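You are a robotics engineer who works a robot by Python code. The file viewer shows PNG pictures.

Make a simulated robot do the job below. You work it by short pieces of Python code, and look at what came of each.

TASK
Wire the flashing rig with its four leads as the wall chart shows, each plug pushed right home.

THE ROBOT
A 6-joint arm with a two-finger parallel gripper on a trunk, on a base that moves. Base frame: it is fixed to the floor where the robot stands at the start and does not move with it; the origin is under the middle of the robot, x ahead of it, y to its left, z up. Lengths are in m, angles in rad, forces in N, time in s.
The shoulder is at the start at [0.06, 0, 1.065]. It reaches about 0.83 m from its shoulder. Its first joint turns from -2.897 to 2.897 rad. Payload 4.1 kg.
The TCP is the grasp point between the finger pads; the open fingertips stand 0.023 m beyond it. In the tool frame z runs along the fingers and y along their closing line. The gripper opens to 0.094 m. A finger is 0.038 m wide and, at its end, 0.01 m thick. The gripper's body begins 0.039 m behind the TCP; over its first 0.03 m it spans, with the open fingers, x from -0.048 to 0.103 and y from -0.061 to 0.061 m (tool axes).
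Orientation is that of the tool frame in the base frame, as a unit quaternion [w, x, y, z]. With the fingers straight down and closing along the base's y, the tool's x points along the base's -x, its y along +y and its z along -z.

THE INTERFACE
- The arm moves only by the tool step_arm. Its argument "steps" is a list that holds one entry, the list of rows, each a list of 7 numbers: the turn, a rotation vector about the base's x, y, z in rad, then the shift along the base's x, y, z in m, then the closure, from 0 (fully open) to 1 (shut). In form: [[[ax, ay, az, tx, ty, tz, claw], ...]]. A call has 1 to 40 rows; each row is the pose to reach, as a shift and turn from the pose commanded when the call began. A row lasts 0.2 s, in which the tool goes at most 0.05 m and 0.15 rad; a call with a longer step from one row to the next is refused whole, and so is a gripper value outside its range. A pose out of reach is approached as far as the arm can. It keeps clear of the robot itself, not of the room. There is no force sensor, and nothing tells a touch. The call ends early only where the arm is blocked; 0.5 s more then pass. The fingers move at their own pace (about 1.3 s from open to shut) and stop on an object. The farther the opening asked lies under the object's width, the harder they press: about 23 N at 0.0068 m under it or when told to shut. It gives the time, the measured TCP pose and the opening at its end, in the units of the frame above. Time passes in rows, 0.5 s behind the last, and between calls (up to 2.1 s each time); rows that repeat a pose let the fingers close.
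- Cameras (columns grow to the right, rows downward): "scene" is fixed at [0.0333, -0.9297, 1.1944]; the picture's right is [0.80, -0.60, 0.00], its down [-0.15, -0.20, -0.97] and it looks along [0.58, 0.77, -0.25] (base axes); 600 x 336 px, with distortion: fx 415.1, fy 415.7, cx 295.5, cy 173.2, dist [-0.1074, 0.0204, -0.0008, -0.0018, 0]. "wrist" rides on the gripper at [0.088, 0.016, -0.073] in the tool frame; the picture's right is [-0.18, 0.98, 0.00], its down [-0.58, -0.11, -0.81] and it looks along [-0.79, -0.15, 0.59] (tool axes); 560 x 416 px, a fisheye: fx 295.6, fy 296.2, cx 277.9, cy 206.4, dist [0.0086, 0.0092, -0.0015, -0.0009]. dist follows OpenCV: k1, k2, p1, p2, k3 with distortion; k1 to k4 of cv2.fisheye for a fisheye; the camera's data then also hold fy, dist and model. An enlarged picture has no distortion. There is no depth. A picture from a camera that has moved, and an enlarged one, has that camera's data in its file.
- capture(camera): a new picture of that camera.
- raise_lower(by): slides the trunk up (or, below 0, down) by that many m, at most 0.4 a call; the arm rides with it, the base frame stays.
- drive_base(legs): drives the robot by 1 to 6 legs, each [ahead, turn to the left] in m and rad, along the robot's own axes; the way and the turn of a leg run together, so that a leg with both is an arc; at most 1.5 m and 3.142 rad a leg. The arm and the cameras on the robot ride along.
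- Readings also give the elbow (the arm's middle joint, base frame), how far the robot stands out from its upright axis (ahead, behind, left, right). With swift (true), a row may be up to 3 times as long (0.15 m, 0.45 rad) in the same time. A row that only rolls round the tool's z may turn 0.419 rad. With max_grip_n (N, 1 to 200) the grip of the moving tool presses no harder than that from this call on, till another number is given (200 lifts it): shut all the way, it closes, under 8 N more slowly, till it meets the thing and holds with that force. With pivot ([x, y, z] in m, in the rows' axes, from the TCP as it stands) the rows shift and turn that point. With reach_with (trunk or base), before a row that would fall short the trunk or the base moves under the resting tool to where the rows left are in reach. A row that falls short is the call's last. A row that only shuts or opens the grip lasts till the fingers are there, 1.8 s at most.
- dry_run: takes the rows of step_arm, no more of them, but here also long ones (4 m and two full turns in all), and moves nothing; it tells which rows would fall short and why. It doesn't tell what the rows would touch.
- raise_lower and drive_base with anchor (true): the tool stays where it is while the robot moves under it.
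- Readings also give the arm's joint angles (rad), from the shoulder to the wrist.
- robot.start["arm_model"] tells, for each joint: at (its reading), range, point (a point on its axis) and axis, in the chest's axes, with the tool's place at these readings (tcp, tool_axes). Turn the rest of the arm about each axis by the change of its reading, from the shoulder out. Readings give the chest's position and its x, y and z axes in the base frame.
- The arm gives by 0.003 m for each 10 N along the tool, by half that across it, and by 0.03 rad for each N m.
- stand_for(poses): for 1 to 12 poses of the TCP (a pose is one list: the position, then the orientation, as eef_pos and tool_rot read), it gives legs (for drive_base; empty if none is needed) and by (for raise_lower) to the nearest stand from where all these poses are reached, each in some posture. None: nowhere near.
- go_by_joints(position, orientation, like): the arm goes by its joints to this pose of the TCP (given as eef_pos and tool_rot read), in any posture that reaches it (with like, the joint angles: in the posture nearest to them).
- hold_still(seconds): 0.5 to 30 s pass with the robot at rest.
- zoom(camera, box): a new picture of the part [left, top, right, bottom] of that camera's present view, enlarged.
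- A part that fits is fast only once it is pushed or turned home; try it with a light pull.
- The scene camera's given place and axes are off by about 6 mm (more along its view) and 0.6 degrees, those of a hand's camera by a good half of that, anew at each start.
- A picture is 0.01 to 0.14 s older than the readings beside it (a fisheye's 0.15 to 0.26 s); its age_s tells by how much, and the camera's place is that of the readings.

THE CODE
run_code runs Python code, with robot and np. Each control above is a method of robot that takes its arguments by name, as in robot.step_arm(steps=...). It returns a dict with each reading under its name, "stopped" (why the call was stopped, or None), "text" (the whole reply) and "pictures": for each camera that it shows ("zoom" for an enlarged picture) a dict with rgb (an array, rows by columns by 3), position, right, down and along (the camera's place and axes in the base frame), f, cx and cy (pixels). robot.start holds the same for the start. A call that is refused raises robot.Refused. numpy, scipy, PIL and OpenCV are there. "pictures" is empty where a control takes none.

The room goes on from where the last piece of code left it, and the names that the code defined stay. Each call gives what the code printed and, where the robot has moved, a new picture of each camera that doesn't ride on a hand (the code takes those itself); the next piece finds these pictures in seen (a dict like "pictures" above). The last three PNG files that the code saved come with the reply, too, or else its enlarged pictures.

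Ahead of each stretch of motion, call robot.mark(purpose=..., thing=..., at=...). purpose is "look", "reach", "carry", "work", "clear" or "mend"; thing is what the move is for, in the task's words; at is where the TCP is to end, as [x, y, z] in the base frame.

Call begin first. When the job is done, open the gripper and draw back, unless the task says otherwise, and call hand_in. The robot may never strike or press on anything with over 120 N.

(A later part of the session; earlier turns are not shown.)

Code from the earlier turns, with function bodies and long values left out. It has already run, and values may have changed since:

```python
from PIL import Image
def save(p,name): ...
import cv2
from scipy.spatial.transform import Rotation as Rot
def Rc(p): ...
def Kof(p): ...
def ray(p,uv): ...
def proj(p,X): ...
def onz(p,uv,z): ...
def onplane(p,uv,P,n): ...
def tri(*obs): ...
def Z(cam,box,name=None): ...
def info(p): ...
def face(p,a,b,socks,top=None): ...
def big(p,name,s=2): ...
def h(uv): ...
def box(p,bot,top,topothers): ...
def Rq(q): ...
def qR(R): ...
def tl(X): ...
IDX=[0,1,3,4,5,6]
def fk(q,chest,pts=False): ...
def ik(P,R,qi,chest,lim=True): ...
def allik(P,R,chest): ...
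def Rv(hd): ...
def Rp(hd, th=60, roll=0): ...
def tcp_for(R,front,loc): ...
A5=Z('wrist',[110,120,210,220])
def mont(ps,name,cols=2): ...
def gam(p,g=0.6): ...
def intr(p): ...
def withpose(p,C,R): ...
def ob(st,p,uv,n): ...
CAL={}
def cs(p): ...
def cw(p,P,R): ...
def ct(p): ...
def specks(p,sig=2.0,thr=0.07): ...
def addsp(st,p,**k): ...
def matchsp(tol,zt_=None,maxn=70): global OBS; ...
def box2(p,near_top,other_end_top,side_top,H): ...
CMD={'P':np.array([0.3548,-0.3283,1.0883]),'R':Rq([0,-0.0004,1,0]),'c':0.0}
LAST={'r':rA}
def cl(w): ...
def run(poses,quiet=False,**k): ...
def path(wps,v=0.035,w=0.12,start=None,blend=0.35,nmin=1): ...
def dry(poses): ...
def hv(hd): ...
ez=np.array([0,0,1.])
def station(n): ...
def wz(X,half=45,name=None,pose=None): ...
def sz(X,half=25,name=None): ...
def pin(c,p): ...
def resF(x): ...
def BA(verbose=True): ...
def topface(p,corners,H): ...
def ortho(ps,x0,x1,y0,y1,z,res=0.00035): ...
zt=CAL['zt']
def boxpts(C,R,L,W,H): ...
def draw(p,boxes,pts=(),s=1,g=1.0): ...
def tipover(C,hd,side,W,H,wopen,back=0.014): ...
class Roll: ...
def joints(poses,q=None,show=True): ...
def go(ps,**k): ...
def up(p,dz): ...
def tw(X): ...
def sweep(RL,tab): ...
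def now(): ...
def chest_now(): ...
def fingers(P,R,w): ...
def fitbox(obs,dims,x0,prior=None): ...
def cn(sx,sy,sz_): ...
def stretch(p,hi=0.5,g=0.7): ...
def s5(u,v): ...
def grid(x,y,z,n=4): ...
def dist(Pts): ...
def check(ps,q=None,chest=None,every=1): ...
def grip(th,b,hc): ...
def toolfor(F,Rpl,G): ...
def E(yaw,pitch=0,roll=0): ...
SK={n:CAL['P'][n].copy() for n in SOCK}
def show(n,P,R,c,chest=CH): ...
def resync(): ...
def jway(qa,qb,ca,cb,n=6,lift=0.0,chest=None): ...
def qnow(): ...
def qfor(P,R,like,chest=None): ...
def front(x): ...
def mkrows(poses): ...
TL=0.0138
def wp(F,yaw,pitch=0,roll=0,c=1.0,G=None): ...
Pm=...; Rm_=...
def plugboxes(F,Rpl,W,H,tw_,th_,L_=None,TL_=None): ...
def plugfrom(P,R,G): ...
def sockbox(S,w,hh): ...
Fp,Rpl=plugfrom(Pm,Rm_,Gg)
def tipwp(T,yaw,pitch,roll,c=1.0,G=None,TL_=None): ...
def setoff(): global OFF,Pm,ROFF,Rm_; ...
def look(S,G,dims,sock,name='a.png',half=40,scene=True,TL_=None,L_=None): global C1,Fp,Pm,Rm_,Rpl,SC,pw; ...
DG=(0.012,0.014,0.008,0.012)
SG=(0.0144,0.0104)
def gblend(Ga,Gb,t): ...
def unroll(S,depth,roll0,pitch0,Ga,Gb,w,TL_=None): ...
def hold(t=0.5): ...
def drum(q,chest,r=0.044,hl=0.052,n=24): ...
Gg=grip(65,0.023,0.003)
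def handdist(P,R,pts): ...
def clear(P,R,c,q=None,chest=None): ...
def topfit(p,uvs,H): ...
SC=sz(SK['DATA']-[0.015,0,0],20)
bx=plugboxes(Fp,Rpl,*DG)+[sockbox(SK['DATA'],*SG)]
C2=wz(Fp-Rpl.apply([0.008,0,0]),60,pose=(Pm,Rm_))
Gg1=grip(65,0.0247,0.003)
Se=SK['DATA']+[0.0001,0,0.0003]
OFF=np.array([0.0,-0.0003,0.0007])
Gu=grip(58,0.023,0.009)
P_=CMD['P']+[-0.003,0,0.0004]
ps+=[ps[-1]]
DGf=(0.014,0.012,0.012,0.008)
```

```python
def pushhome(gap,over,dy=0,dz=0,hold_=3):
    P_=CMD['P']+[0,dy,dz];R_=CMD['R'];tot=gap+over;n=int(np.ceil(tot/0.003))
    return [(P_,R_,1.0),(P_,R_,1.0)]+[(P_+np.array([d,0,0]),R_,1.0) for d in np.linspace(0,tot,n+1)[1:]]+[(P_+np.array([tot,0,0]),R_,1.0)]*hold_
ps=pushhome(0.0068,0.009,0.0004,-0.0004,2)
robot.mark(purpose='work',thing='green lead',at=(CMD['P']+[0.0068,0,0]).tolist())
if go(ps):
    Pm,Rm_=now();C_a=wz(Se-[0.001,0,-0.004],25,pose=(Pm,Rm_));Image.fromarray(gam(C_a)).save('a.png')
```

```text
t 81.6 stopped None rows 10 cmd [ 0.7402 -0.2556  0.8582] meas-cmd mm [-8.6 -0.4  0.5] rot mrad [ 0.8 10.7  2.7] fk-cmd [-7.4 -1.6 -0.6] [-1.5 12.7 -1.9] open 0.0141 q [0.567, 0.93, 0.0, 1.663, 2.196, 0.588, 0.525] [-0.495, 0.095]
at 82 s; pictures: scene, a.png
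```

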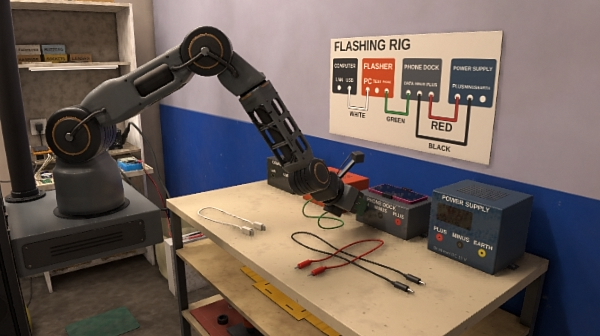

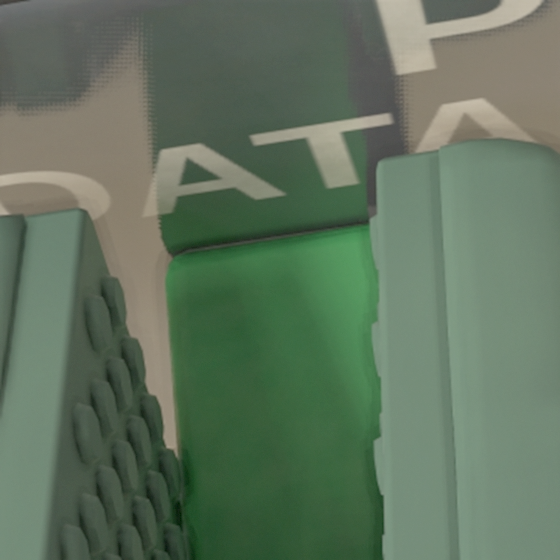

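```python
def pull(d):
    P_=CMD['P'].copy();R_=CMD['R'];return [(P_+np.array([x_,0,0]),R_,1.0) for x_ in (-d*0.45,-d*0.85,-d,-d,-d)]
if go(pull(0.0118)):
    C_b=wz(Se-[0.001,0,-0.004],25,pose=(Pm,Rm_));mont([gam(C_a),gam(C_b)],'a.png')
Sb=sz([0.60,-0.525,0.807],26);big(Sb,'b.png')
Image.fromarray(cv2.resize(gam(A5)[200:380,370:560],None,fx=5,fy=5,interpolation=cv2.INTER_CUBIC)).save('c.png')
```

```text
t 82.7 stopped None rows 5 cmd [ 0.7284 -0.2556  0.8582] meas-cmd mm [ 2.9 -0.2  0.1] rot mrad [-3.5 -2.7 -1.9] fk-cmd [ 1.8 -1.9  1.1] [-4.1 -4.  -4.7] open 0.0141 q [0.571, 0.925, 0.0, 1.679, 2.224, 0.609, 0.494] [-0.495, 0.095]
at 83 s; pictures: scene, a.png, b.png, c.png
```

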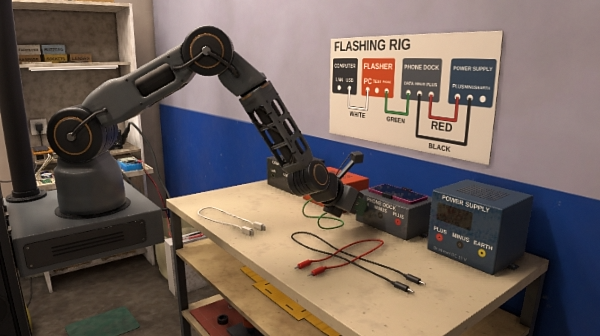

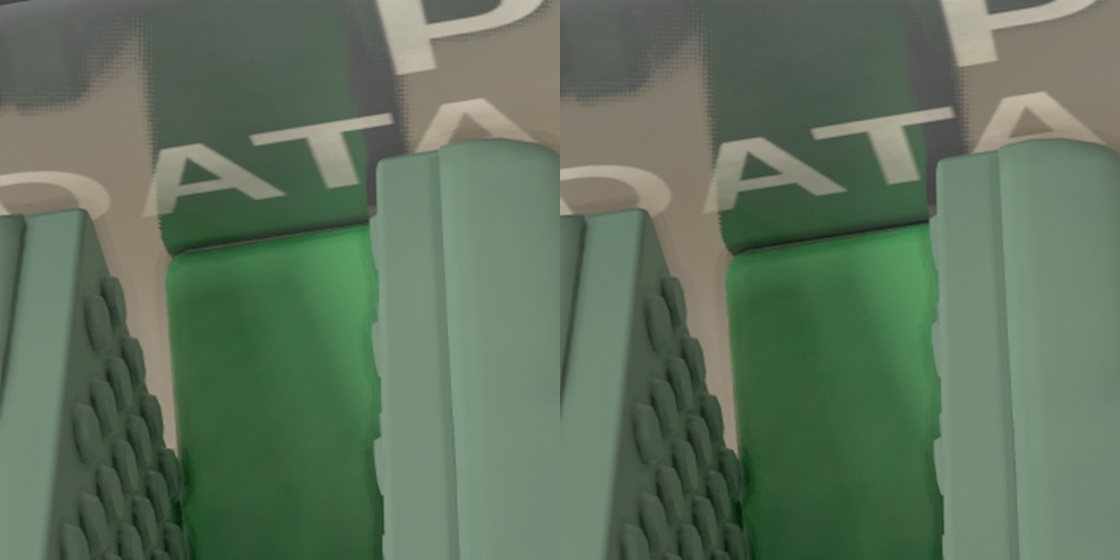

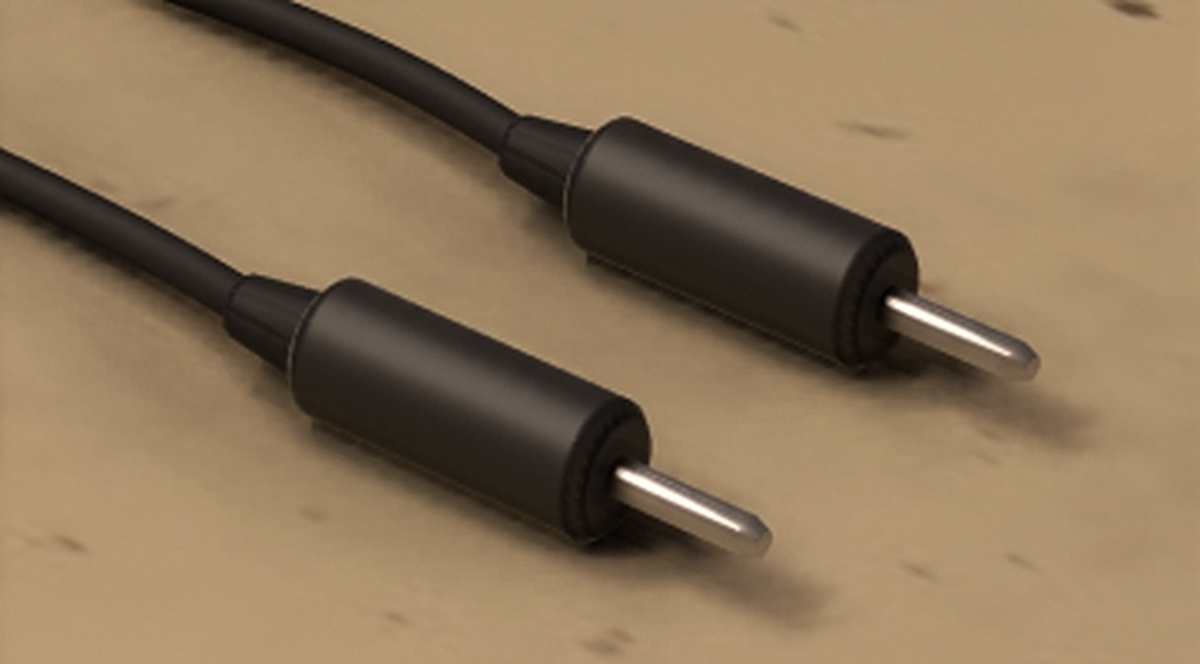

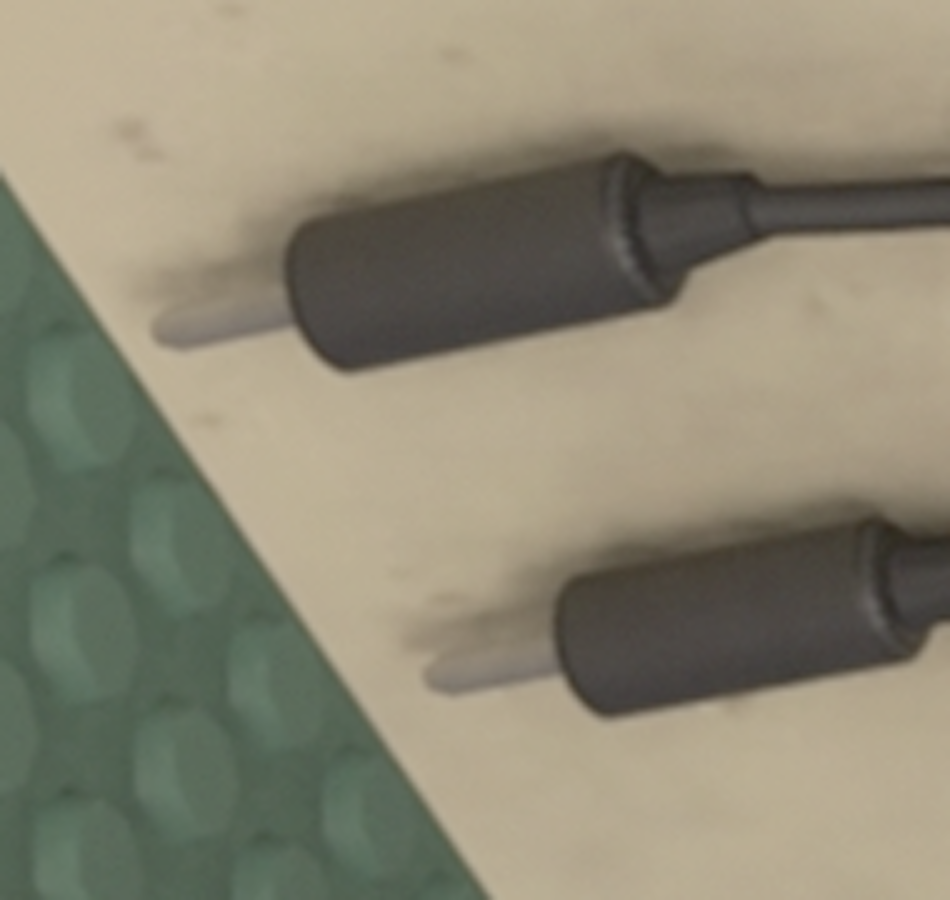

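```python
pa=cw(A5,*CAL['T']['A']);pc=cs(Sb)
def a5(u,v): return (370+(u+.5)/5-.5,200+(v+.5)/5-.5)
t1=tri((pc,h((768,542))),(pa,a5(155,331)));e1=tri((pc,h((235,302))),(pa,a5(752,207)));t2=tri((pc,h((1035,365))),(pa,a5(426,678)));print(t1,e1,t2)
ax1=(t1[0]-e1[0]);print(np.linalg.norm(ax1),np.degrees(np.arctan2(ax1[1],ax1[0])))
za=0.8065
for n,uv in [('tip',(768,542)),('front',(618,478)),('rear',(330,345)),('relief',(235,302)),('tip2',(1035,365)),('front2',(888,305)),('relief2',(510,142))]: print(n,onz(pc,h(uv),za))
print('diam',np.hypot(515-445,345-490)/2/pc['f']*np.linalg.norm(t1[0]-pc['position']))
```

```text
(array([ 0.5864, -0.5522,  0.8057]), [0.0001, 0.0001]) (array([ 0.5815, -0.5027,  0.8063]), [0.0002, 0.0002]) (array([ 0.6259, -0.5489,  0.8059]), [0.0001, 0.0001])
0.049760821479520094 -84.398015610486
tip [ 0.5854 -0.553   0.8065]
front [ 0.5837 -0.5397  0.8065]
rear [ 0.5816 -0.5123  0.8065]
relief [ 0.5808 -0.5031  0.8065]
tip2 [ 0.6252 -0.5494  0.8065]
front2 [ 0.6236 -0.5362  0.8065]
relief2 [ 0.6207 -0.4998  0.8065]
diam 0.013821185233318142
at 83 s; pictures: none, as the robot has not moved
```

```python
Gb=grip(60,0.0215,0.005);OFF=np.array([0.0002,-0.0008,0.0010]);ROFF=Rot.identity()
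Fb1=np.array([0.5850,-0.5387,zt+0.0064]);hb=-84.4;co=cl(0.028)
Pg,Rg_=toolfor(Fb1,E(hb),Gb);Ph=Pg+ez*0.025-OFF
P_=CMD['P']+[0.0022,0,0];R_=CMD['R'];Pl=P_+[-0.012,0,0.045]
qa=qfor(Pl,R_,qnow()[IDX]);qb=qfor(Ph+ez*0.02,Rg_,[0.74,1.08,1.45,1.16,-0.67,2.49]);print(qa,qb)
ps=[(P_,R_,co)]+path([(Pl,R_,co)]+jway(qa,qb,co,co,8,0.0)+[(Ph+ez*0.02,Rg_,co),(Ph,Rg_,co)],v=0.035,w=0.13,start=(P_,R_,co));ps+=[ps[-1]]
check(ps,every=2);dry(ps);
```

```text
[0.5826 0.794  0.     1.7601 2.1356 0.5852 0.585 ] [ 0.7414  1.0076  0.      1.4514  1.2622 -0.6527  2.3745]
0 [ 0.731 -0.256  0.858] [0.57 0.93 1.68 2.21 0.61 0.5 ] dq 0.01   [(2.8, 'finger', 'dock'), (29.9, 'finger', 'table')]
2 [ 0.722 -0.256  0.89 ] [0.58 0.83 1.74 2.16 0.59 0.56] dq 0.07   [(11.4, 'finger', 'dock'), (60.8, 'finger', 'flasher')]
4 [ 0.705 -0.279  0.88 ] [0.6  0.82 1.73 2.05 0.44 0.78] dq 0.13   [(25.0, 'finger', 'dock'), (49.7, 'finger', 'table')]
6 [ 0.686 -0.312  0.857] [0.62 0.85 1.68 1.93 0.26 1.04] dq 0.13   [(25.7, 'finger', 'table'), (41.5, 'finger', 'dock')]
8 [ 0.664 -0.35   0.842] [0.65 0.88 1.64 1.87 0.07 1.23] dq 0.09   [(11.9, 'finger', 'table'), (49.4, 'block', 'table')]
10 [ 0.641 -0.39   0.837] [ 0.67  0.91  1.59  1.57 -0.11  1.66] dq 0.18   [(6.4, 'finger', 'table'), (44.1, 'block', 'table')]
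12 [ 0.62 -0.43  0.84] [ 0.69  0.94  1.55  1.49 -0.28  1.87] dq 0.13   [(8.7, 'finger', 'table'), (41.7, 'block', 'table')]
14 [ 0.601 -0.467  0.852] [ 0.72  0.97  1.5   1.39 -0.45  2.1 ] dq 0.12   [(20.5, 'finger', 'table'), (44.3, 'block', 'table')]
16 [ 0.585 -0.5    0.87 ] [ 0.74  1.    1.46  1.28 -0.62  2.34] dq 0.11   [(40.9, 'finger', 'table'), (52.7, 'block', 'table')]
18 [ 0.582 -0.506  0.853] [ 0.74  1.06  1.43  1.23 -0.66  2.41] dq 0.02   [(25.4, 'finger', 'table'), (34.8, 'block', 'table')]
19 [ 0.582 -0.506  0.853] [ 0.74  1.06  1.43  1.23 -0.66  2.41] dq 0.00   [(25.4, 'finger', 'table'), (34.8, 'block', 'table')]
every row is in reach
at 83 s; pictures: scene
```

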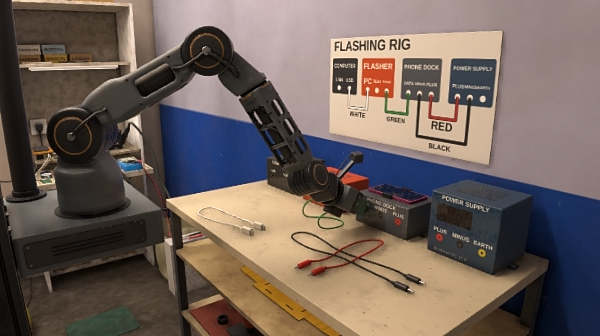

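```python
def jway(qa,qb,ca,cb,n=8,bump=0.0,chest=None):
    chest=chest_now() if chest is None else chest;out=[]
    for t in np.linspace(0,1,n+1)[1:-1]:
        q=np.array(qa)+(np.array(qb)-qa)*t;q[1]-=bump*np.sin(np.pi*t)
        P,R=fk(q,chest);out.append((P,R,ca+(cb-ca)*t))
    return out
ps=[(P_,R_,co)]+path([(Pl,R_,co)]+jway(qa,qb,co,co,10,0.115)+[(Ph+ez*0.02,Rg_,co),(Ph,Rg_,co)],v=0.035,w=0.13,start=(P_,R_,co));ps+=[ps[-1]]
check(ps,every=2);d=dry(ps)
def go2(ps,k,m1,m2):
    if 'every row is in reach' not in robot.dry_run(steps=[mkrows(ps)])['text']: dry(ps);return None
    robot.mark(**m1)
    r=go(ps[:k],quiet=True)
    if r is None or r['stopped']: return None
    robot.mark(**m2);return go(ps[k:])
if go2(ps,4,dict(purpose='clear',thing='green lead',at=Pl.tolist()),dict(purpose='reach',thing='black lead',at=(Ph+OFF).tolist())):
    setoff();print(OFF)
    C1=wz(Fb1-E(hb).apply([0.008,0,0]),55,'a.png');big(Z('scene',[270,180,440,300]),'b.png')
```

```text
0 [ 0.731 -0.256  0.858] [0.57 0.93 1.68 2.21 0.61 0.5 ] dq 0.01   [(2.8, 'finger', 'dock'), (29.9, 'finger', 'table')]
2 [ 0.722 -0.256  0.891] [0.58 0.83 1.74 2.16 0.59 0.56] dq 0.07   [(11.4, 'finger', 'dock'), (60.8, 'finger', 'flasher')]
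4 [ 0.71  -0.288  0.905] [0.6  0.77 1.72 2.03 0.42 0.82] dq 0.15   [(22.3, 'finger', 'dock'), (74.7, 'finger', 'table')]
6 [ 0.694 -0.33   0.908] [0.63 0.76 1.67 1.89 0.21 1.11] dq 0.14   [(33.5, 'finger', 'dock'), (77.5, 'finger', 'table')]
8 [ 0.675 -0.373  0.908] [0.65 0.78 1.62 1.92 0.03 1.21] dq 0.09   [(50.7, 'finger', 'dock'), (78.3, 'finger', 'table')]
10 [ 0.652 -0.414  0.904] [ 0.68  0.81  1.58  1.59 -0.15  1.68] dq 0.09   [(73.2, 'finger', 'table'), (78.0, 'finger', 'dock')]
12 [ 0.626 -0.452  0.894] [ 0.7   0.87  1.53  1.47 -0.34  1.93] dq 0.13   [(63.1, 'finger', 'table'), (88.5, 'block', 'table')]
14 [ 0.6   -0.486  0.881] [ 0.72  0.95  1.49  1.35 -0.52  2.19] dq 0.13   [(51.6, 'finger', 'table'), (68.8, 'block', 'table')]
16 [ 0.582 -0.506  0.862] [ 0.74  1.04  1.44  1.24 -0.66  2.4 ] dq 0.07   [(33.7, 'finger', 'table'), (43.1, 'block', 'table')]
18 [ 0.582 -0.506  0.853] [ 0.74  1.06  1.43  1.23 -0.66  2.41] dq 0.00   [(25.4, 'finger', 'table'), (34.8, 'block', 'table')]
every row is in reach
NOT RUN: would fall short: row 6, 7, 8, 9, 10, 11, 12, 13, 14 (row 6: the arm can't take that pose from this posture; short by 0.019 m and 0.105 rad; another posture of the arm reaches the last pose; with reach_with the robot looks for a place from which the rows are in reach)
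at 84 s; pictures: scene
```

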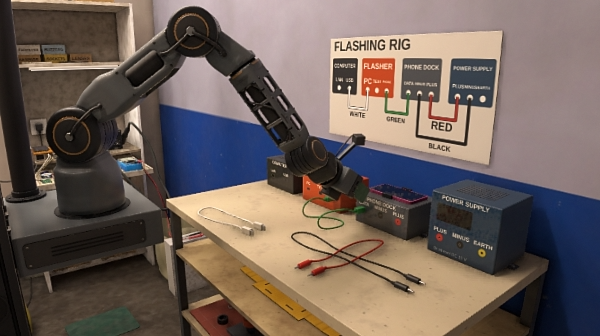

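```python
Pj=Ph+ez*0.06+OFF;qb=qfor(Pj,Rg_,[0.74,1.08,1.45,1.16,-0.67,2.49])
check(jway(qnow(),qb,co,co,8,0.0))
def gojoints(P,R,like):
    r=robot.go_by_joints(position=[float(v) for v in P],orientation=[float(v) for v in qR(R)],like=[float(v) for v in like]);LAST['r']=r
    CMD.update(P=np.array(P,float),R=R);print('t',r['time_s'],r['stopped'],r['joint angles'],np.round((np.array(r['eef_pos'])-P)*1e3,1),np.round((now()[0]-P)*1e3,1),r['opening'],r['trunk travel left (down, up)']);return r
robot.mark(purpose='reach',thing='black lead',at=Pj.tolist())
gojoints(Pj,Rg_,qb)
setoff()
C1=wz(Fb1-E(hb).apply([0.008,0,0]),45,'a.png');big(Z('scene',[270,180,440,300]),'b.png')
```

```text
0 [ 0.702 -0.293  0.886] [0.61 0.8  1.71 2.   0.38 0.87] dq 0.20   [(27.2, 'finger', 'dock'), (55.5, 'finger', 'table')]
1 [ 0.686 -0.321  0.874] [0.63 0.82 1.68 1.91 0.23 1.07] dq 0.20   [(40.4, 'finger', 'dock'), (42.6, 'finger', 'table')]
2 [ 0.669 -0.352  0.866] [0.65 0.84 1.65 1.81 0.09 1.27] dq 0.20   [(35.9, 'finger', 'table'), (56.1, 'finger', 'dock')]
3 [ 0.651 -0.384  0.865] [ 0.67  0.85  1.61  1.72 -0.06  1.47] dq 0.20   [(34.5, 'finger', 'table'), (70.5, 'block', 'table')]
4 [ 0.633 -0.417  0.869] [ 0.69  0.87  1.58  1.62 -0.2   1.67] dq 0.20   [(37.5, 'finger', 'table'), (71.3, 'block', 'table')]
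5 [ 0.615 -0.449  0.879] [ 0.7   0.88  1.55  1.53 -0.35  1.87] dq 0.20   [(47.1, 'finger', 'table'), (75.3, 'block', 'table')]
6 [ 0.598 -0.479  0.894] [ 0.72  0.9   1.51  1.44 -0.49  2.07] dq 0.20   [(63.4, 'finger', 'table'), (83.3, 'block', 'table')]
t 86.5 None [0.745, 0.915, 0.0, 1.48, 1.342, -0.63, 2.272] [-1.8 -1.3  0.3] [-1.3 -0.9  0.8] 0.028 [-0.495, 0.095]
at 86 s; pictures: scene, a.png, b.png
```

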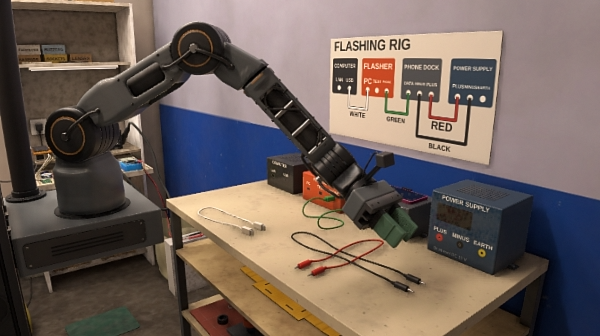

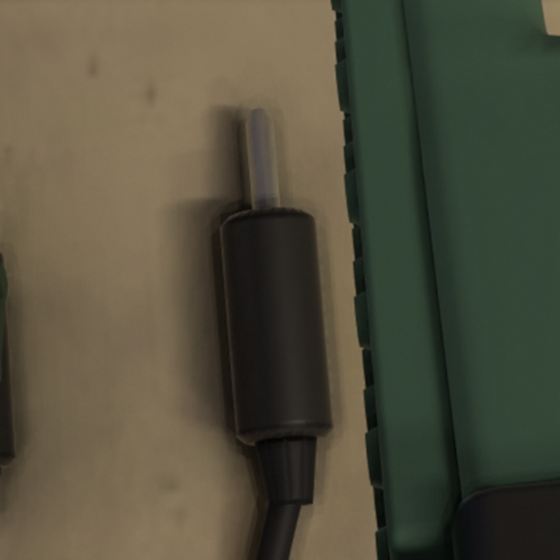

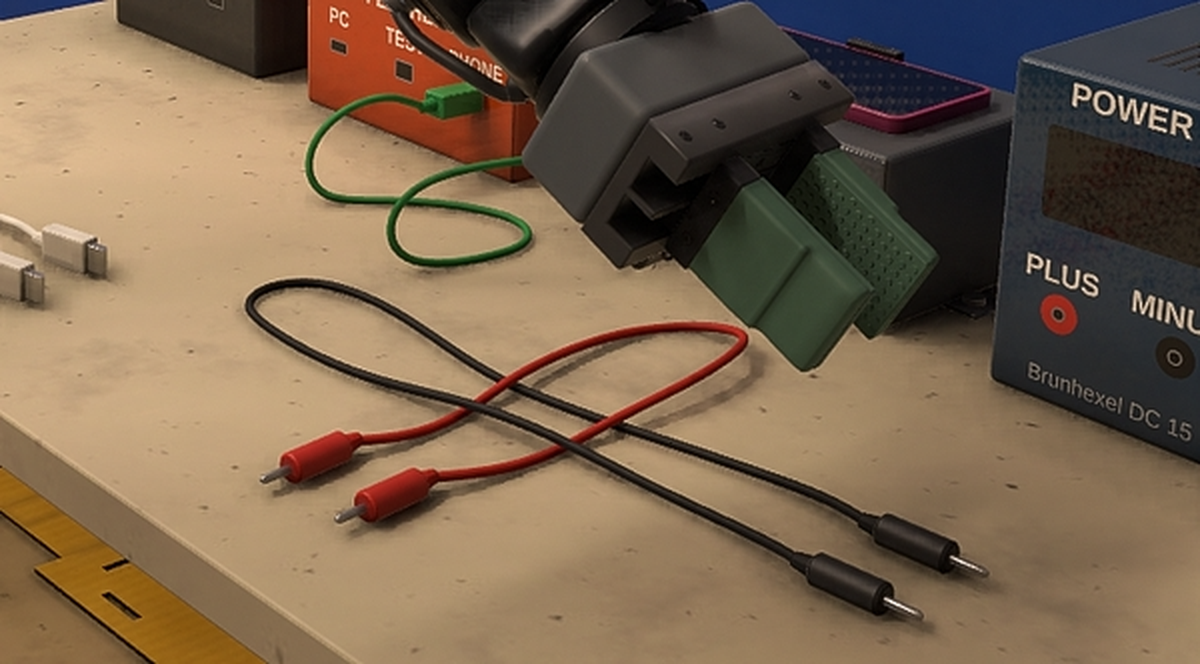

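```python
pw=cw(C1,Pm,Rm_)
for n,uv in [('tip',(257,108)),('relief',(292,502)),('bodyL',(228,320)),('bodyR',(324,320))]: print(n,onz(pw,uv,0.8062))
SC=sz(Pm+Rm_.apply([0,0,0.012]),30);Image.fromarray(draw(cs(SC),fingers(Pm,Rm_,0.028),s=2,g=0.7)).save('a.png');print(OFF)
```

```text
tip [ 0.5852 -0.554   0.8062]
relief [ 0.5808 -0.5046  0.8062]
bodyL [ 0.5887 -0.5272  0.8062]
bodyR [ 0.5769 -0.527   0.8062]
[-0.0013 -0.0009  0.0008]
at 86 s; pictures: a.png
```

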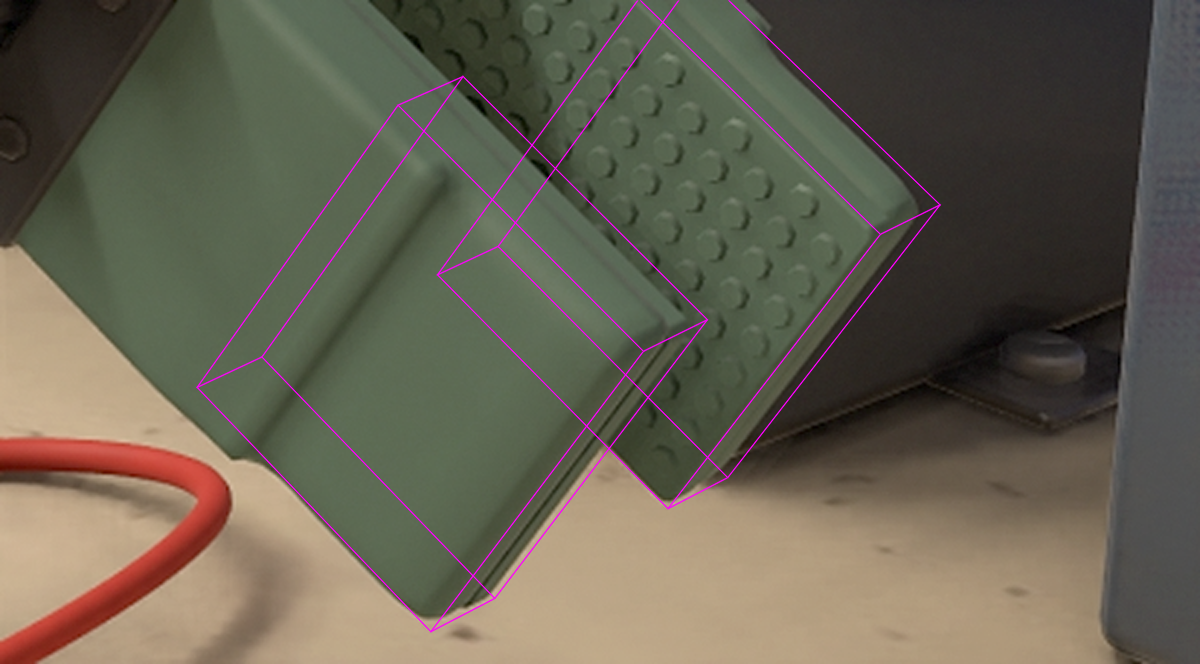

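```python
F=np.array([0.5843,-0.5396,zt+0.006]);OFF=np.array([-0.0010,-0.0008,0.0009]);ROFF=Rot.identity()
Pg,Rg_=toolfor(F,E(hb),Gb);Pg=Pg-OFF
ps=path([(Pg+ez*0.02,Rg_,co),(Pg,Rg_,co)],v=0.022);ps+=[(Pg,Rg_,1.0),(Pg,Rg_,1.0)]
check(ps,every=9)
robot.mark(purpose='reach',thing='black lead',at=(Pg+OFF).tolist())
if go(ps):
    setoff();print(OFF)
    C1=wz(F,55,pose=(Pm,Rm_));Image.fromarray(gam(C1)).save('a.png');SC=sz(F+ez*0.005,22);Image.fromarray(draw(cs(SC),fingers(Pm,Rm_,0.012),s=2,g=0.7)).save('b.png')
```

```text
0 [ 0.582 -0.507  0.909] [ 0.74  0.93  1.48  1.33 -0.64  2.29] dq 0.02   [(81.0, 'finger', 'table'), (90.4, 'block', 'table')]
7 [ 0.582 -0.507  0.828] [ 0.74  1.12  1.39  1.2  -0.67  2.45] dq 0.00   [(0.1, 'finger', 'table'), (9.5, 'block', 'table')]
t 89.1 stopped None rows 8 cmd [ 0.5822 -0.507   0.8281] meas-cmd mm [0.3 1.1 1. ] rot mrad [ 4.  -0.8  2.4] fk-cmd [-1.4  0.1 -1. ] [3.3 0.5 0.2] open 0.0107 q [0.744, 1.121, 0.0, 1.393, 1.196, -0.667, 2.457] [-0.495, 0.095]
[-0.0012  0.0007  0.0003]
at 89 s; pictures: scene, a.png, b.png
```

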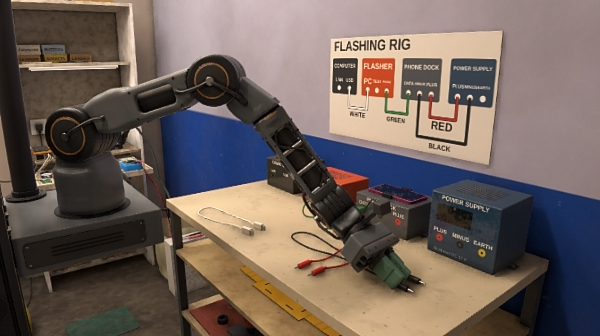

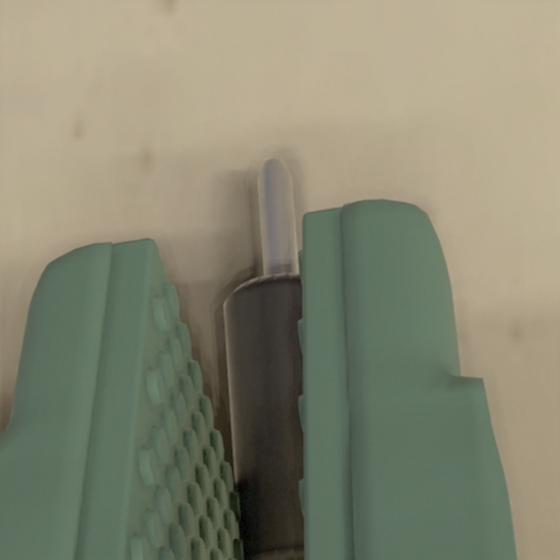

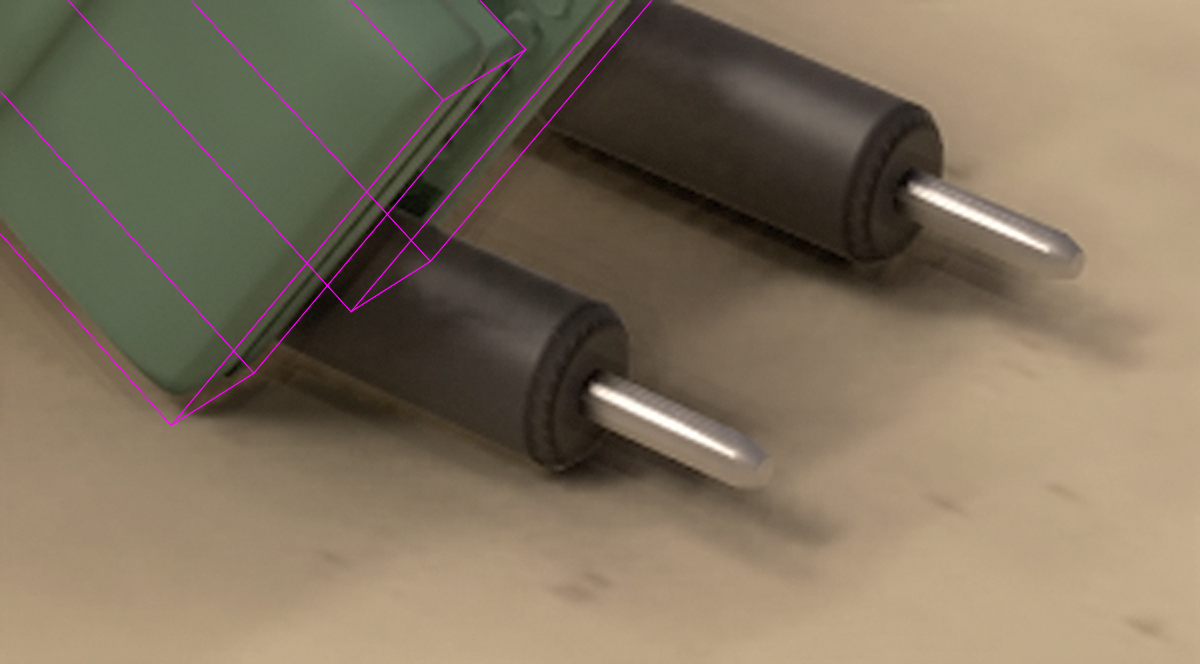

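```python
pc=cs(SC);pw=cw(C1,Pm,Rm_)
print('scene tip',onz(pc,h((767,472)),0.806),'front',onz(pc,h((592,393)),0.806),'wrist tip',onz(pw,(273,158),0.806))
nx=Rm_.apply([0,1,0])
for n,uv,yy,l in [('near pad low',(232,378),0.0060,[-0.0183,0.006,0.0223]),('near pad top',(508,42),0.0060,[0.0183,0.006,0.0223])]:
    print(n,onplane(pc,h(uv),Pm+Rm_.apply([0,yy,0]),nx)-(Pm+Rm_.apply(l)))
Ptrue=Pm+[0,0,0.0006]
tip=onz(cw(C1,Ptrue,Rm_),(273,159),0.806);tl_=Rm_.inv().apply(tip-Ptrue);print('tip in tool',tl_)
corner=Ptrue+Rm_.apply([-0.019,0,0.023]);print(E(hb).inv().apply(tip-corner))
for roll in (0,-15):
    P,R=toolfor(SK['dM']-[TL,0,0],E(0,0,roll),Gb);show('dM',P,R,cl(0.011))
```

```text
scene tip [ 0.5859 -0.5524  0.806 ] front [ 0.5847 -0.5389  0.806 ] wrist tip [ 0.5849 -0.5541  0.806 ]
near pad low [-0.0001  0.0014 -0.0021]
near pad top [-0.      0.0004  0.0002]
tip in tool [0.0043 0.0007 0.0531]
[ 0.0377 -0.0007  0.005 ]
dM [ 0.68  0.97  1.59 -1.09 -0.66 -2.54] [(16.4, 'finger', 'dock'), (34.7, 'finger', 'table'), (44.1, 'block', 'table'), (60.1, 'rail', 'table')]
dM [0.68 0.97 1.59 2.05 0.66 0.6 ] [(16.4, 'finger', 'dock'), (34.7, 'finger', 'table'), (44.1, 'block', 'table'), (60.1, 'rail', 'table')]
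dM [0.63 0.94 1.67 2.37 0.63 0.12] [(16.4, 'finger', 'dock'), (30.8, 'finger', 'table'), (38.5, 'block', 'table'), (47.1, 'rail', 'table')]
at 89 s; pictures: none, as the robot has not moved
```

```python
Gb1=grip(60,0.0235,0.005)
def tipof(P,R,G): F_,R_p=plugfrom(P,R,G);return F_+R_p.apply([TL,0,0])
Pl=CMD['P']+[0,0.02,0.085];R_=CMD['R']
Pj,Rj=toolfor(SK['dM']+[-TL-0.035,0,0.055],E(0),Gb1);qb=qfor(Pj,Rj,[0.68,0.97,1.59,2.05,0.66,0.6]);qa=qfor(Pl,R_,qnow()[IDX])
for P,R,c in jway(qa,qb,1,1,8): print(np.round(tipof(P,R,Gb1),3),clear(P,R,0.88)[:1])
ps=path([(CMD['P']+[0,0,0.02],R_,1.0),(Pl,R_,1.0)],v=0.03)
robot.mark(purpose='carry',thing='black lead',at=Pj.tolist())
if go(ps):
    gojoints(Pj,Rj,qb);setoff()
    big(Z('scene',[270,170,440,300]),'c.png')
    DB=(0.012,0.012,0.004,0.004);SBn=(0.0056,0.0056)
    look(SK['dM'],Gb1,DB,SBn,half=70)
```

```text
[ 0.601 -0.51   0.862] [(61.4, 'finger', 'table')]
[ 0.618 -0.481  0.841] [(44.9, 'finger', 'table')]
[ 0.636 -0.449  0.828] [(35.9, 'finger', 'table')]
[ 0.657 -0.417  0.825] [(34.0, 'finger', 'table')]
[ 0.677 -0.386  0.83 ] [(37.4, 'finger', 'table')]
[ 0.696 -0.357  0.844] [(48.0, 'finger', 'table')]
[ 0.714 -0.332  0.866] [(61.0, 'finger', 'dock')]
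t 90.5 stopped None rows 5 cmd [ 0.5822 -0.487   0.9131] meas-cmd mm [-1.1  0.9  2.3] rot mrad [4.  0.7 4.9] fk-cmd [-1.1 -0.3  1.1] [4.7 1.5 2.7] open 0.0107 q [0.716, 0.881, 0.0, 1.55, 1.326, -0.656, 2.318] [-0.495, 0.095]
Traceback (most recent call last):
  File "code79", line 10, in <module>
    gojoints(Pj,Rj,qb);setoff()
    ~~~~~~~~^^^^^^^^^^
  File "code75", line 5, in gojoints
    r=robot.go_by_joints(position=[float(v) for v in P],orientation=[float(v) for v in qR(R)],like=[float(v) for v in like]);LAST['r']=r
Refused: it found no way there; nothing moved
at 91 s; pictures: scene
```

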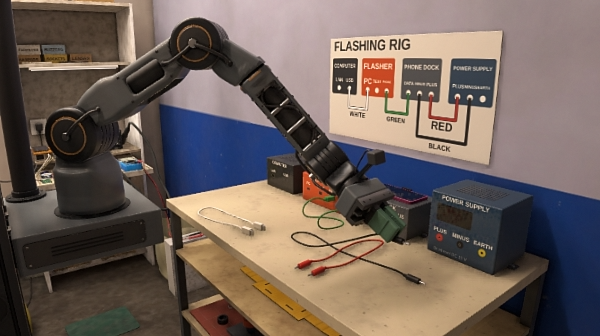

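```python
def jrows(qa,qb,n,bump,c,final=None,chest=None):
    """rows along a joint line, made relative to the present model pose so that model error cancels"""
    chest=chest_now() if chest is None else chest
    P0_,R0_=fk(qa,chest);dP=CMD['P']-P0_;dR=R0_.inv()*CMD['R'];out=[];e=min(0.5,2.0/n)
    def prof(t):
        if t<e: return t*t/(2*e*(1-e))
        if t>1-e: return 1-(1-t)**2/(2*e*(1-e))
        return (t-e/2)/(1-e)
    for i in range(n):
        t=prof((i+1)/n);q=qa+(qb-qa)*t;q[1]-=bump*np.sin(np.pi*t);P,R=fk(q,chest);out.append((P+dP,(CMD['R']*R0_.inv())*R,c))
    return out
Pj,Rj=toolfor(SK['dM']+[-TL-0.030,0,0.030],E(0),Gb1);qb=qfor(Pj,Rj,[0.68,0.97,1.59,2.05,0.66,0.6])
for n in range(13,21):
    ps=jrows(qnow(),qb,n,0.09,1.0)
    try: print(n,robot.dry_run(steps=[mkrows(ps)])['text'][:110],round(min(tipof(P,R,Gb1)[2] for P,R,c in ps),3))
    except Exception as ex: print(n,ex)
```

```text
13 would fall short: row 7, 8, 9, 10, 11, 12, 13 (row 7: the arm can't take that pose from this posture; short by 0.863
14 would fall short: row 7, 8, 9, 10, 11, 12, 13, 14 (row 7: the arm can't take that pose from this posture; shor 0.863
15 would fall short: row 8, 9, 10, 11, 12, 13, 14, 15 (row 8: the arm can't take that pose from this posture; sho 0.863
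16 would fall short: row 8, 9, 10, 11, 12, 13, 14 (row 8: the arm can't take that pose from this posture; short b 0.863
17 would fall short: row 9, 10, 11, 12, 13, 14 (row 9: the arm can't take that pose from this posture; short by 0 0.863
18 would fall short: row 9 (row 9: the arm can't take that pose from this posture; short by 0.004 m and 0.035 rad 0.863
19 would fall short: row 10, 11, 12, 13, 14 (row 10: the arm can't take that pose from this posture; short by 0.0 0.863
20 every row is in reach 0.863
at 91 s; pictures: scene
```

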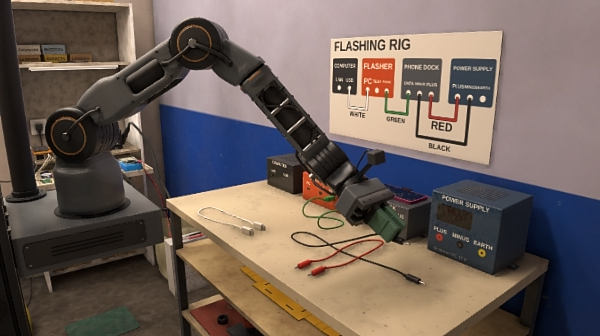

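```python
def tryjoints(cands):
    for P,R,like in cands:
        qb=qfor(P,R,like);way=jway(qnow(),qb,1,1,10)
        print('try',np.round(P,3),'min tcp z',round(min(p[0][2] for p in way),3),'from',round(CMD['P'][2],3))
        try:
            robot.mark(purpose=PURP,thing=THING,at=[float(v) for v in P]);gojoints(P,R,qb);return True
        except robot.Refused as ex: print('refused',ex)
    return False
PURP,THING='carry','black lead'
like=[0.68,0.97,1.59,2.05,0.66,0.6]
ok=tryjoints([(*toolfor(SK['dM']+[-TL-dx,0,dz],E(0,pt),Gb1),like) for dx,dz,pt in [(0.045,0.05,10),(0.05,0.07,10),(0.06,0.09,10)]])
if ok:
    setoff();big(Z('scene',[270,170,440,300]),'c.png')
    DB=(0.012,0.012,0.004,0.004);SBn=(0.0056,0.0056)
    WC=robot.capture(camera='wrist')['pictures']['wrist'];save(WC,'a.png')
```

```text
try [ 0.675 -0.311  0.918] min tcp z 0.883 from 0.913
refused it found no way there; nothing moved
try [ 0.67  -0.311  0.938] min tcp z 0.894 from 0.913
refused it found no way there; nothing moved
try [ 0.66  -0.311  0.958] min tcp z 0.904 from 0.913
refused it found no way there; nothing moved
at 91 s; pictures: scene
```

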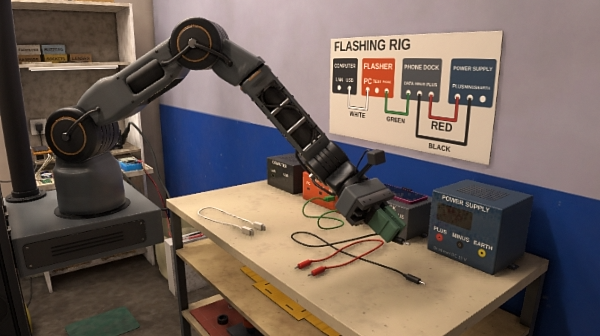

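```python
def xrows(qa,qb,n,bump,c,c2=None,chest=None,wid=0.3,slow=0.4):
    chest=chest_now() if chest is None else chest
    P0_,R0_=fk(qa,chest);dP=CMD['P']-P0_;dR=CMD['R']*R0_.inv()
    T=np.linspace(0,1,401);j6=qa[5]+(qb[5]-qa[5])*T
    s=np.r_[0,np.cumsum(np.clip((np.abs(j6[1:])/wid)**2,0,1))];s/=s[-1]
    tau=np.r_[0,np.cumsum(1+slow*np.exp(-(j6[1:]/0.15)**2))];tau/=tau[-1]
    e=min(0.5,2.0/n);out=[];Q=[]
    def prof(t):
        if t<e: return t*t/(2*e*(1-e))
        if t>1-e: return 1-(1-t)**2/(2*e*(1-e))
        return (t-e/2)/(1-e)
    for i in range(n):
        t=np.interp(prof((i+1)/n),tau,T);q=qa+(qb-qa)*t;ss=np.interp(t,T,s)
        q[[4,6]]=qa[[4,6]]+(qb[[4,6]]-qa[[4,6]])*ss;q[1]-=bump*np.sin(np.pi*t)
        P,R=fk(q,chest);out.append((P+dP,dR*R,c if c2 is None else c+(c2-c)*t))
    return out
Pj,Rj=toolfor(SK['dM']+[-TL-0.022,0,0.018],E(0),Gb1);qb=qfor(Pj,Rj,[0.68,0.97,1.59,2.05,0.66,0.6])
for n in range(13,22):
    ps=xrows(qnow(),qb,n,0.10,1.0)
    try: print(n,robot.dry_run(steps=[mkrows(ps)])['text'][:130],round(min(tipof(P,R,Gb1)[2] for P,R,c in ps),3))
    except Exception as ex: print(n,ex)
```

```text
13 every row is in reach 0.854
14 every row is in reach 0.854
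15 every row is in reach 0.854
16 every row is in reach 0.854
17 every row is in reach 0.854
18 every row is in reach 0.854
19 every row is in reach 0.854
20 every row is in reach 0.854
21 every row is in reach 0.854
at 91 s; pictures: scene
```

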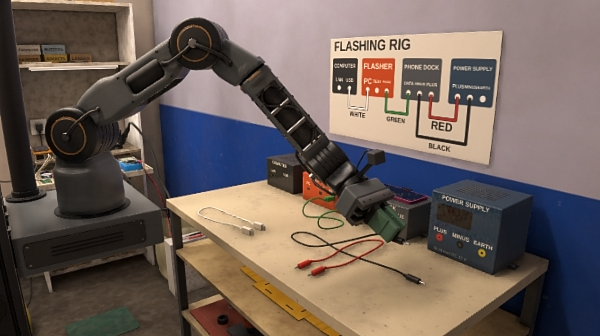

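```python
ps=xrows(qnow(),qb,17,0.11,1.0);ps+=[ps[-1]]
for P,R,c in ps[::2]: print(np.round(tipof(P,R,Gb1),3),clear(P,R,0.88)[:1])
robot.mark(purpose='carry',thing='black lead',at=ps[-1][0].tolist())
DB=(0.012,0.012,0.004,0.004);SBn=(0.0056,0.0056)
if go(ps):
    setoff();big(Z('scene',[270,170,440,300]),'c.png')
    look(SK['dM'],Gb1,DB,SBn,half=60)
```

```text
[ 0.589 -0.532  0.888] [(83.8, 'finger', 'table')]
[ 0.61  -0.509  0.879] [(78.8, 'finger', 'table')]
[ 0.638 -0.478  0.875] [(78.3, 'finger', 'table')]
[ 0.666 -0.449  0.876] [(80.6, 'finger', 'table')]
[ 0.685 -0.423  0.873] [(76.9, 'finger', 'dock')]
[ 0.703 -0.39   0.866] [(62.2, 'finger', 'dock')]
[ 0.721 -0.353  0.858] [(49.6, 'finger', 'dock')]
[ 0.736 -0.322  0.856] [(41.5, 'finger', 'dock')]
[ 0.742 -0.311  0.857] [(39.3, 'finger', 'dock')]
t 94.4 stopped None rows 18 cmd [ 0.6942 -0.3108  0.8796] meas-cmd mm [0.4 1.1 0.4] rot mrad [ 2.5 -1.3 -5.5] fk-cmd [-0.4  0.1 -0.3] [ 2.2  0.4 -4.8] open 0.0107 q [0.71, 0.887, 0.0, 1.693, 2.056, 0.684, 0.572] [-0.495, 0.095]
off [-0.0006  0.0006  0.0006] tip-S [-0.0214  0.0005  0.0176] [-0.4421 -0.0929 -0.1349]
at 94 s; pictures: scene, c.png, a.png, b.png
```

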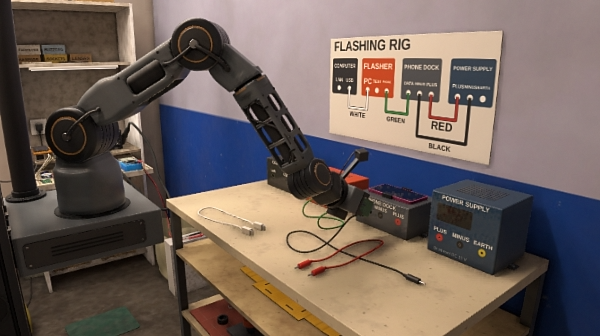

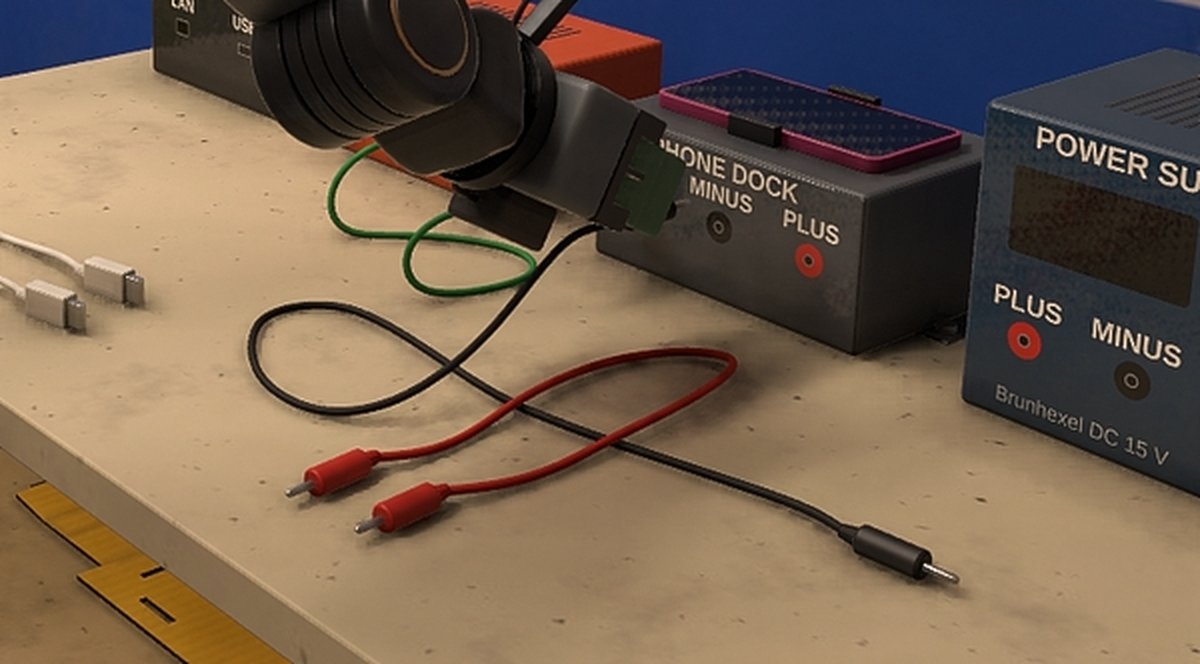

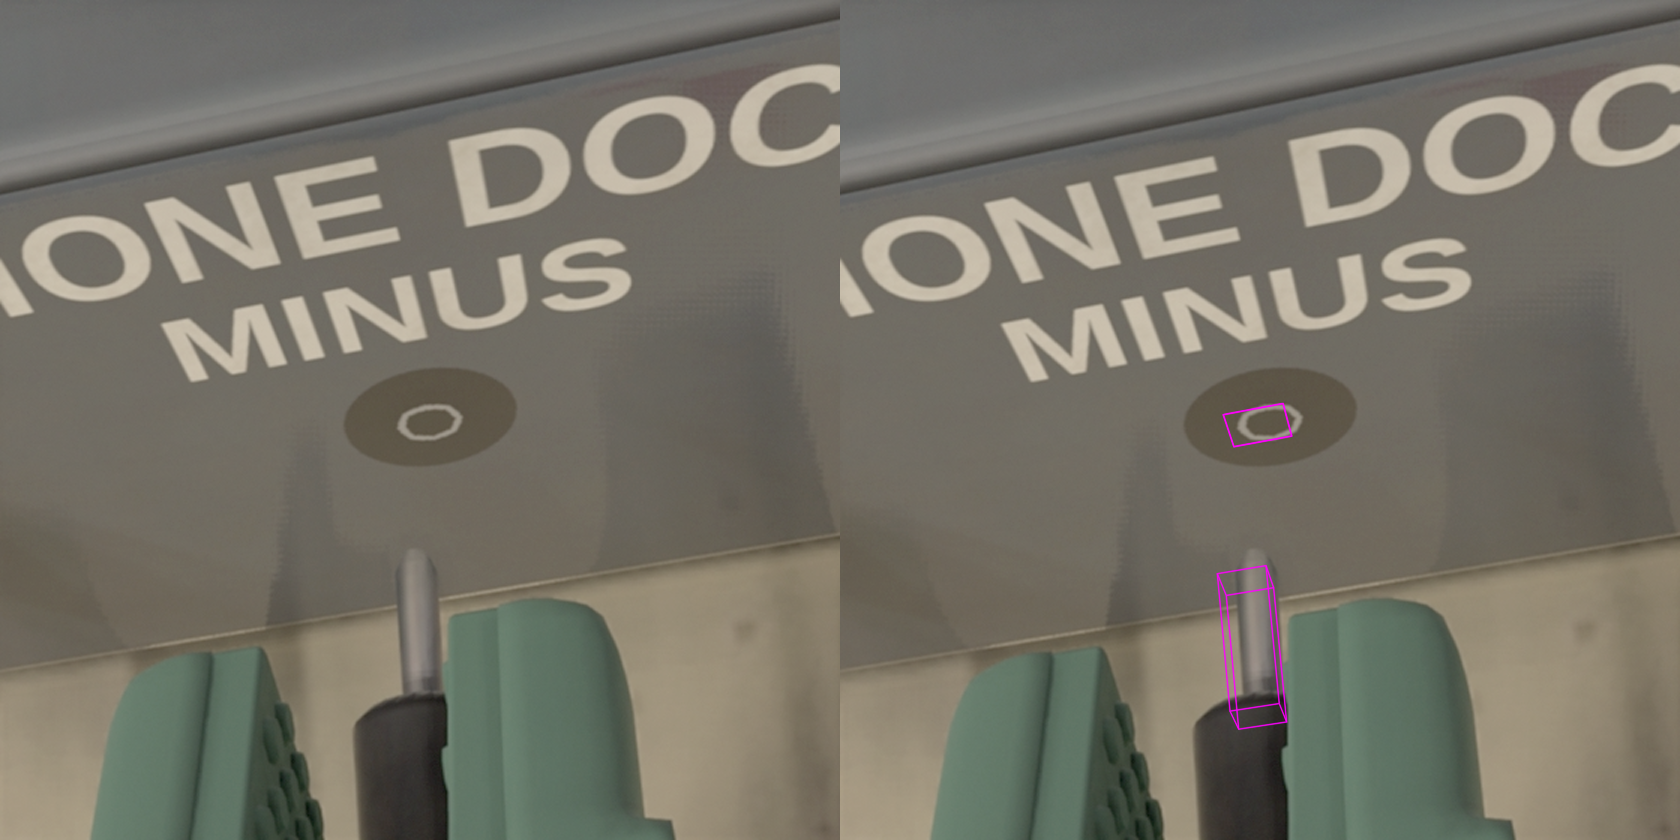

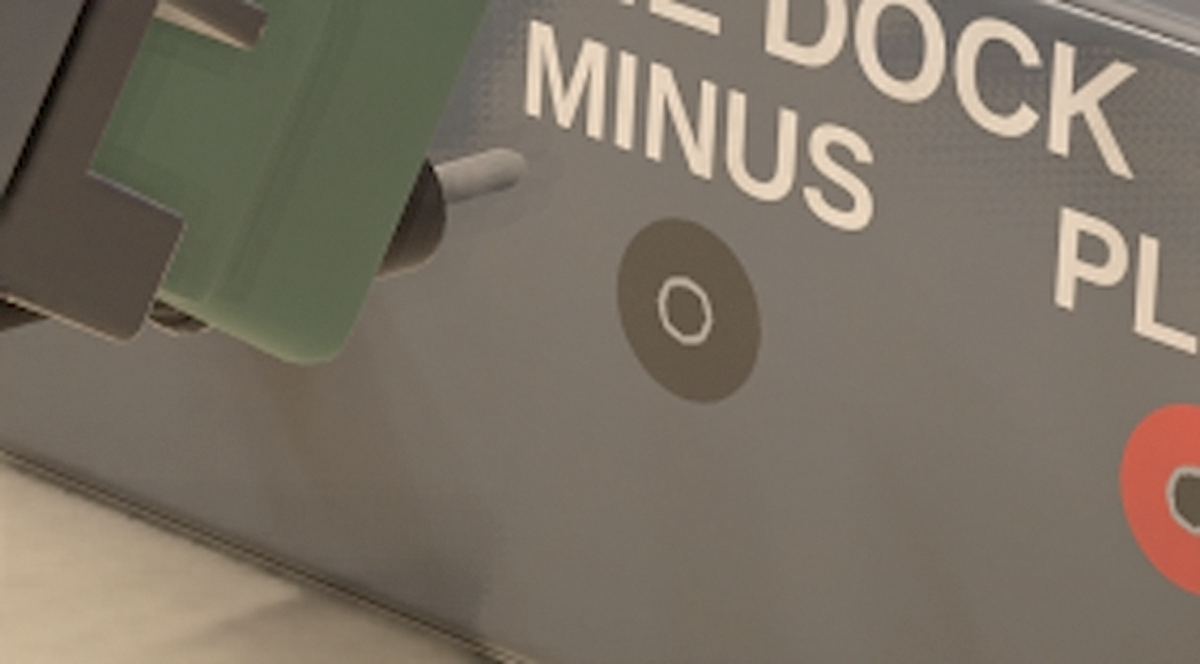

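```python
def w15(uv): return (np.array(uv,float)+0.5)/1.5-0.5
def anchor(p,uv,S):
    o,d=ray(p,uv);M=np.eye(3)-np.outer(d,d);p2=dict(p);p2['position']=np.array(p['position'])+M@(S-o);return p2,M@(S-o)
def pinfit(S,sw,ss,tw_,ts,bw,bs):
    pw_,e1=anchor(cw(C1,Pm,Rm_),w15(sw),S);pc_,e2=anchor(cs(SC),h(ss),S)
    T,res=tri((pw_,w15(tw_)),(pc_,h(ts)))
    n1=np.cross(ray(pw_,w15(tw_))[1],ray(pw_,w15(bw))[1]);n2=np.cross(ray(pc_,h(ts))[1],ray(pc_,h(bs))[1]);a=np.cross(n1,n2);a/=np.linalg.norm(a);a*=np.sign(a[0])
    print('cam shifts',e1,e2,'tip-S',T-S,res,'yaw %.1f pitch(down) %.1f'%(np.degrees(np.arctan2(a[1],a[0])),-np.degrees(np.arcsin(a[2]))));return T-S,a
dT,a_=pinfit(SK['dM'],(430,422),(685,310),(414,553),(523,165),(422.5,690),(440,184))
```

```text
cam shifts [-0.0001  0.0012  0.0001] [ 0.0001 -0.0001  0.    ] tip-S [-0.0213  0.0006  0.0176] [0.0003, 0.0003] yaw -1.9 pitch(down) 2.2
at 94 s; pictures: none, as the robot has not moved
```

```python
import inspect
look(SK['dM'],Gb1,DB,SBn)
print(Gb1, DB,SBn)
```

```text
off [-0.0006  0.0006  0.0006] tip-S [-0.0214  0.0005  0.0176] [-0.4421 -0.0929 -0.1349]
(array([-0.0339, -0.    ,  0.023 ]), Rotation.from_matrix(array([[ 0.5  , -0.   ,  0.866],
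                            [-0.   , -1.   ,  0.   ],
                            [ 0.866, -0.   , -0.5  ]]))) (0.012, 0.012, 0.004, 0.004) (0.0056, 0.0056)
at 94 s; pictures: a.png, b.png
```

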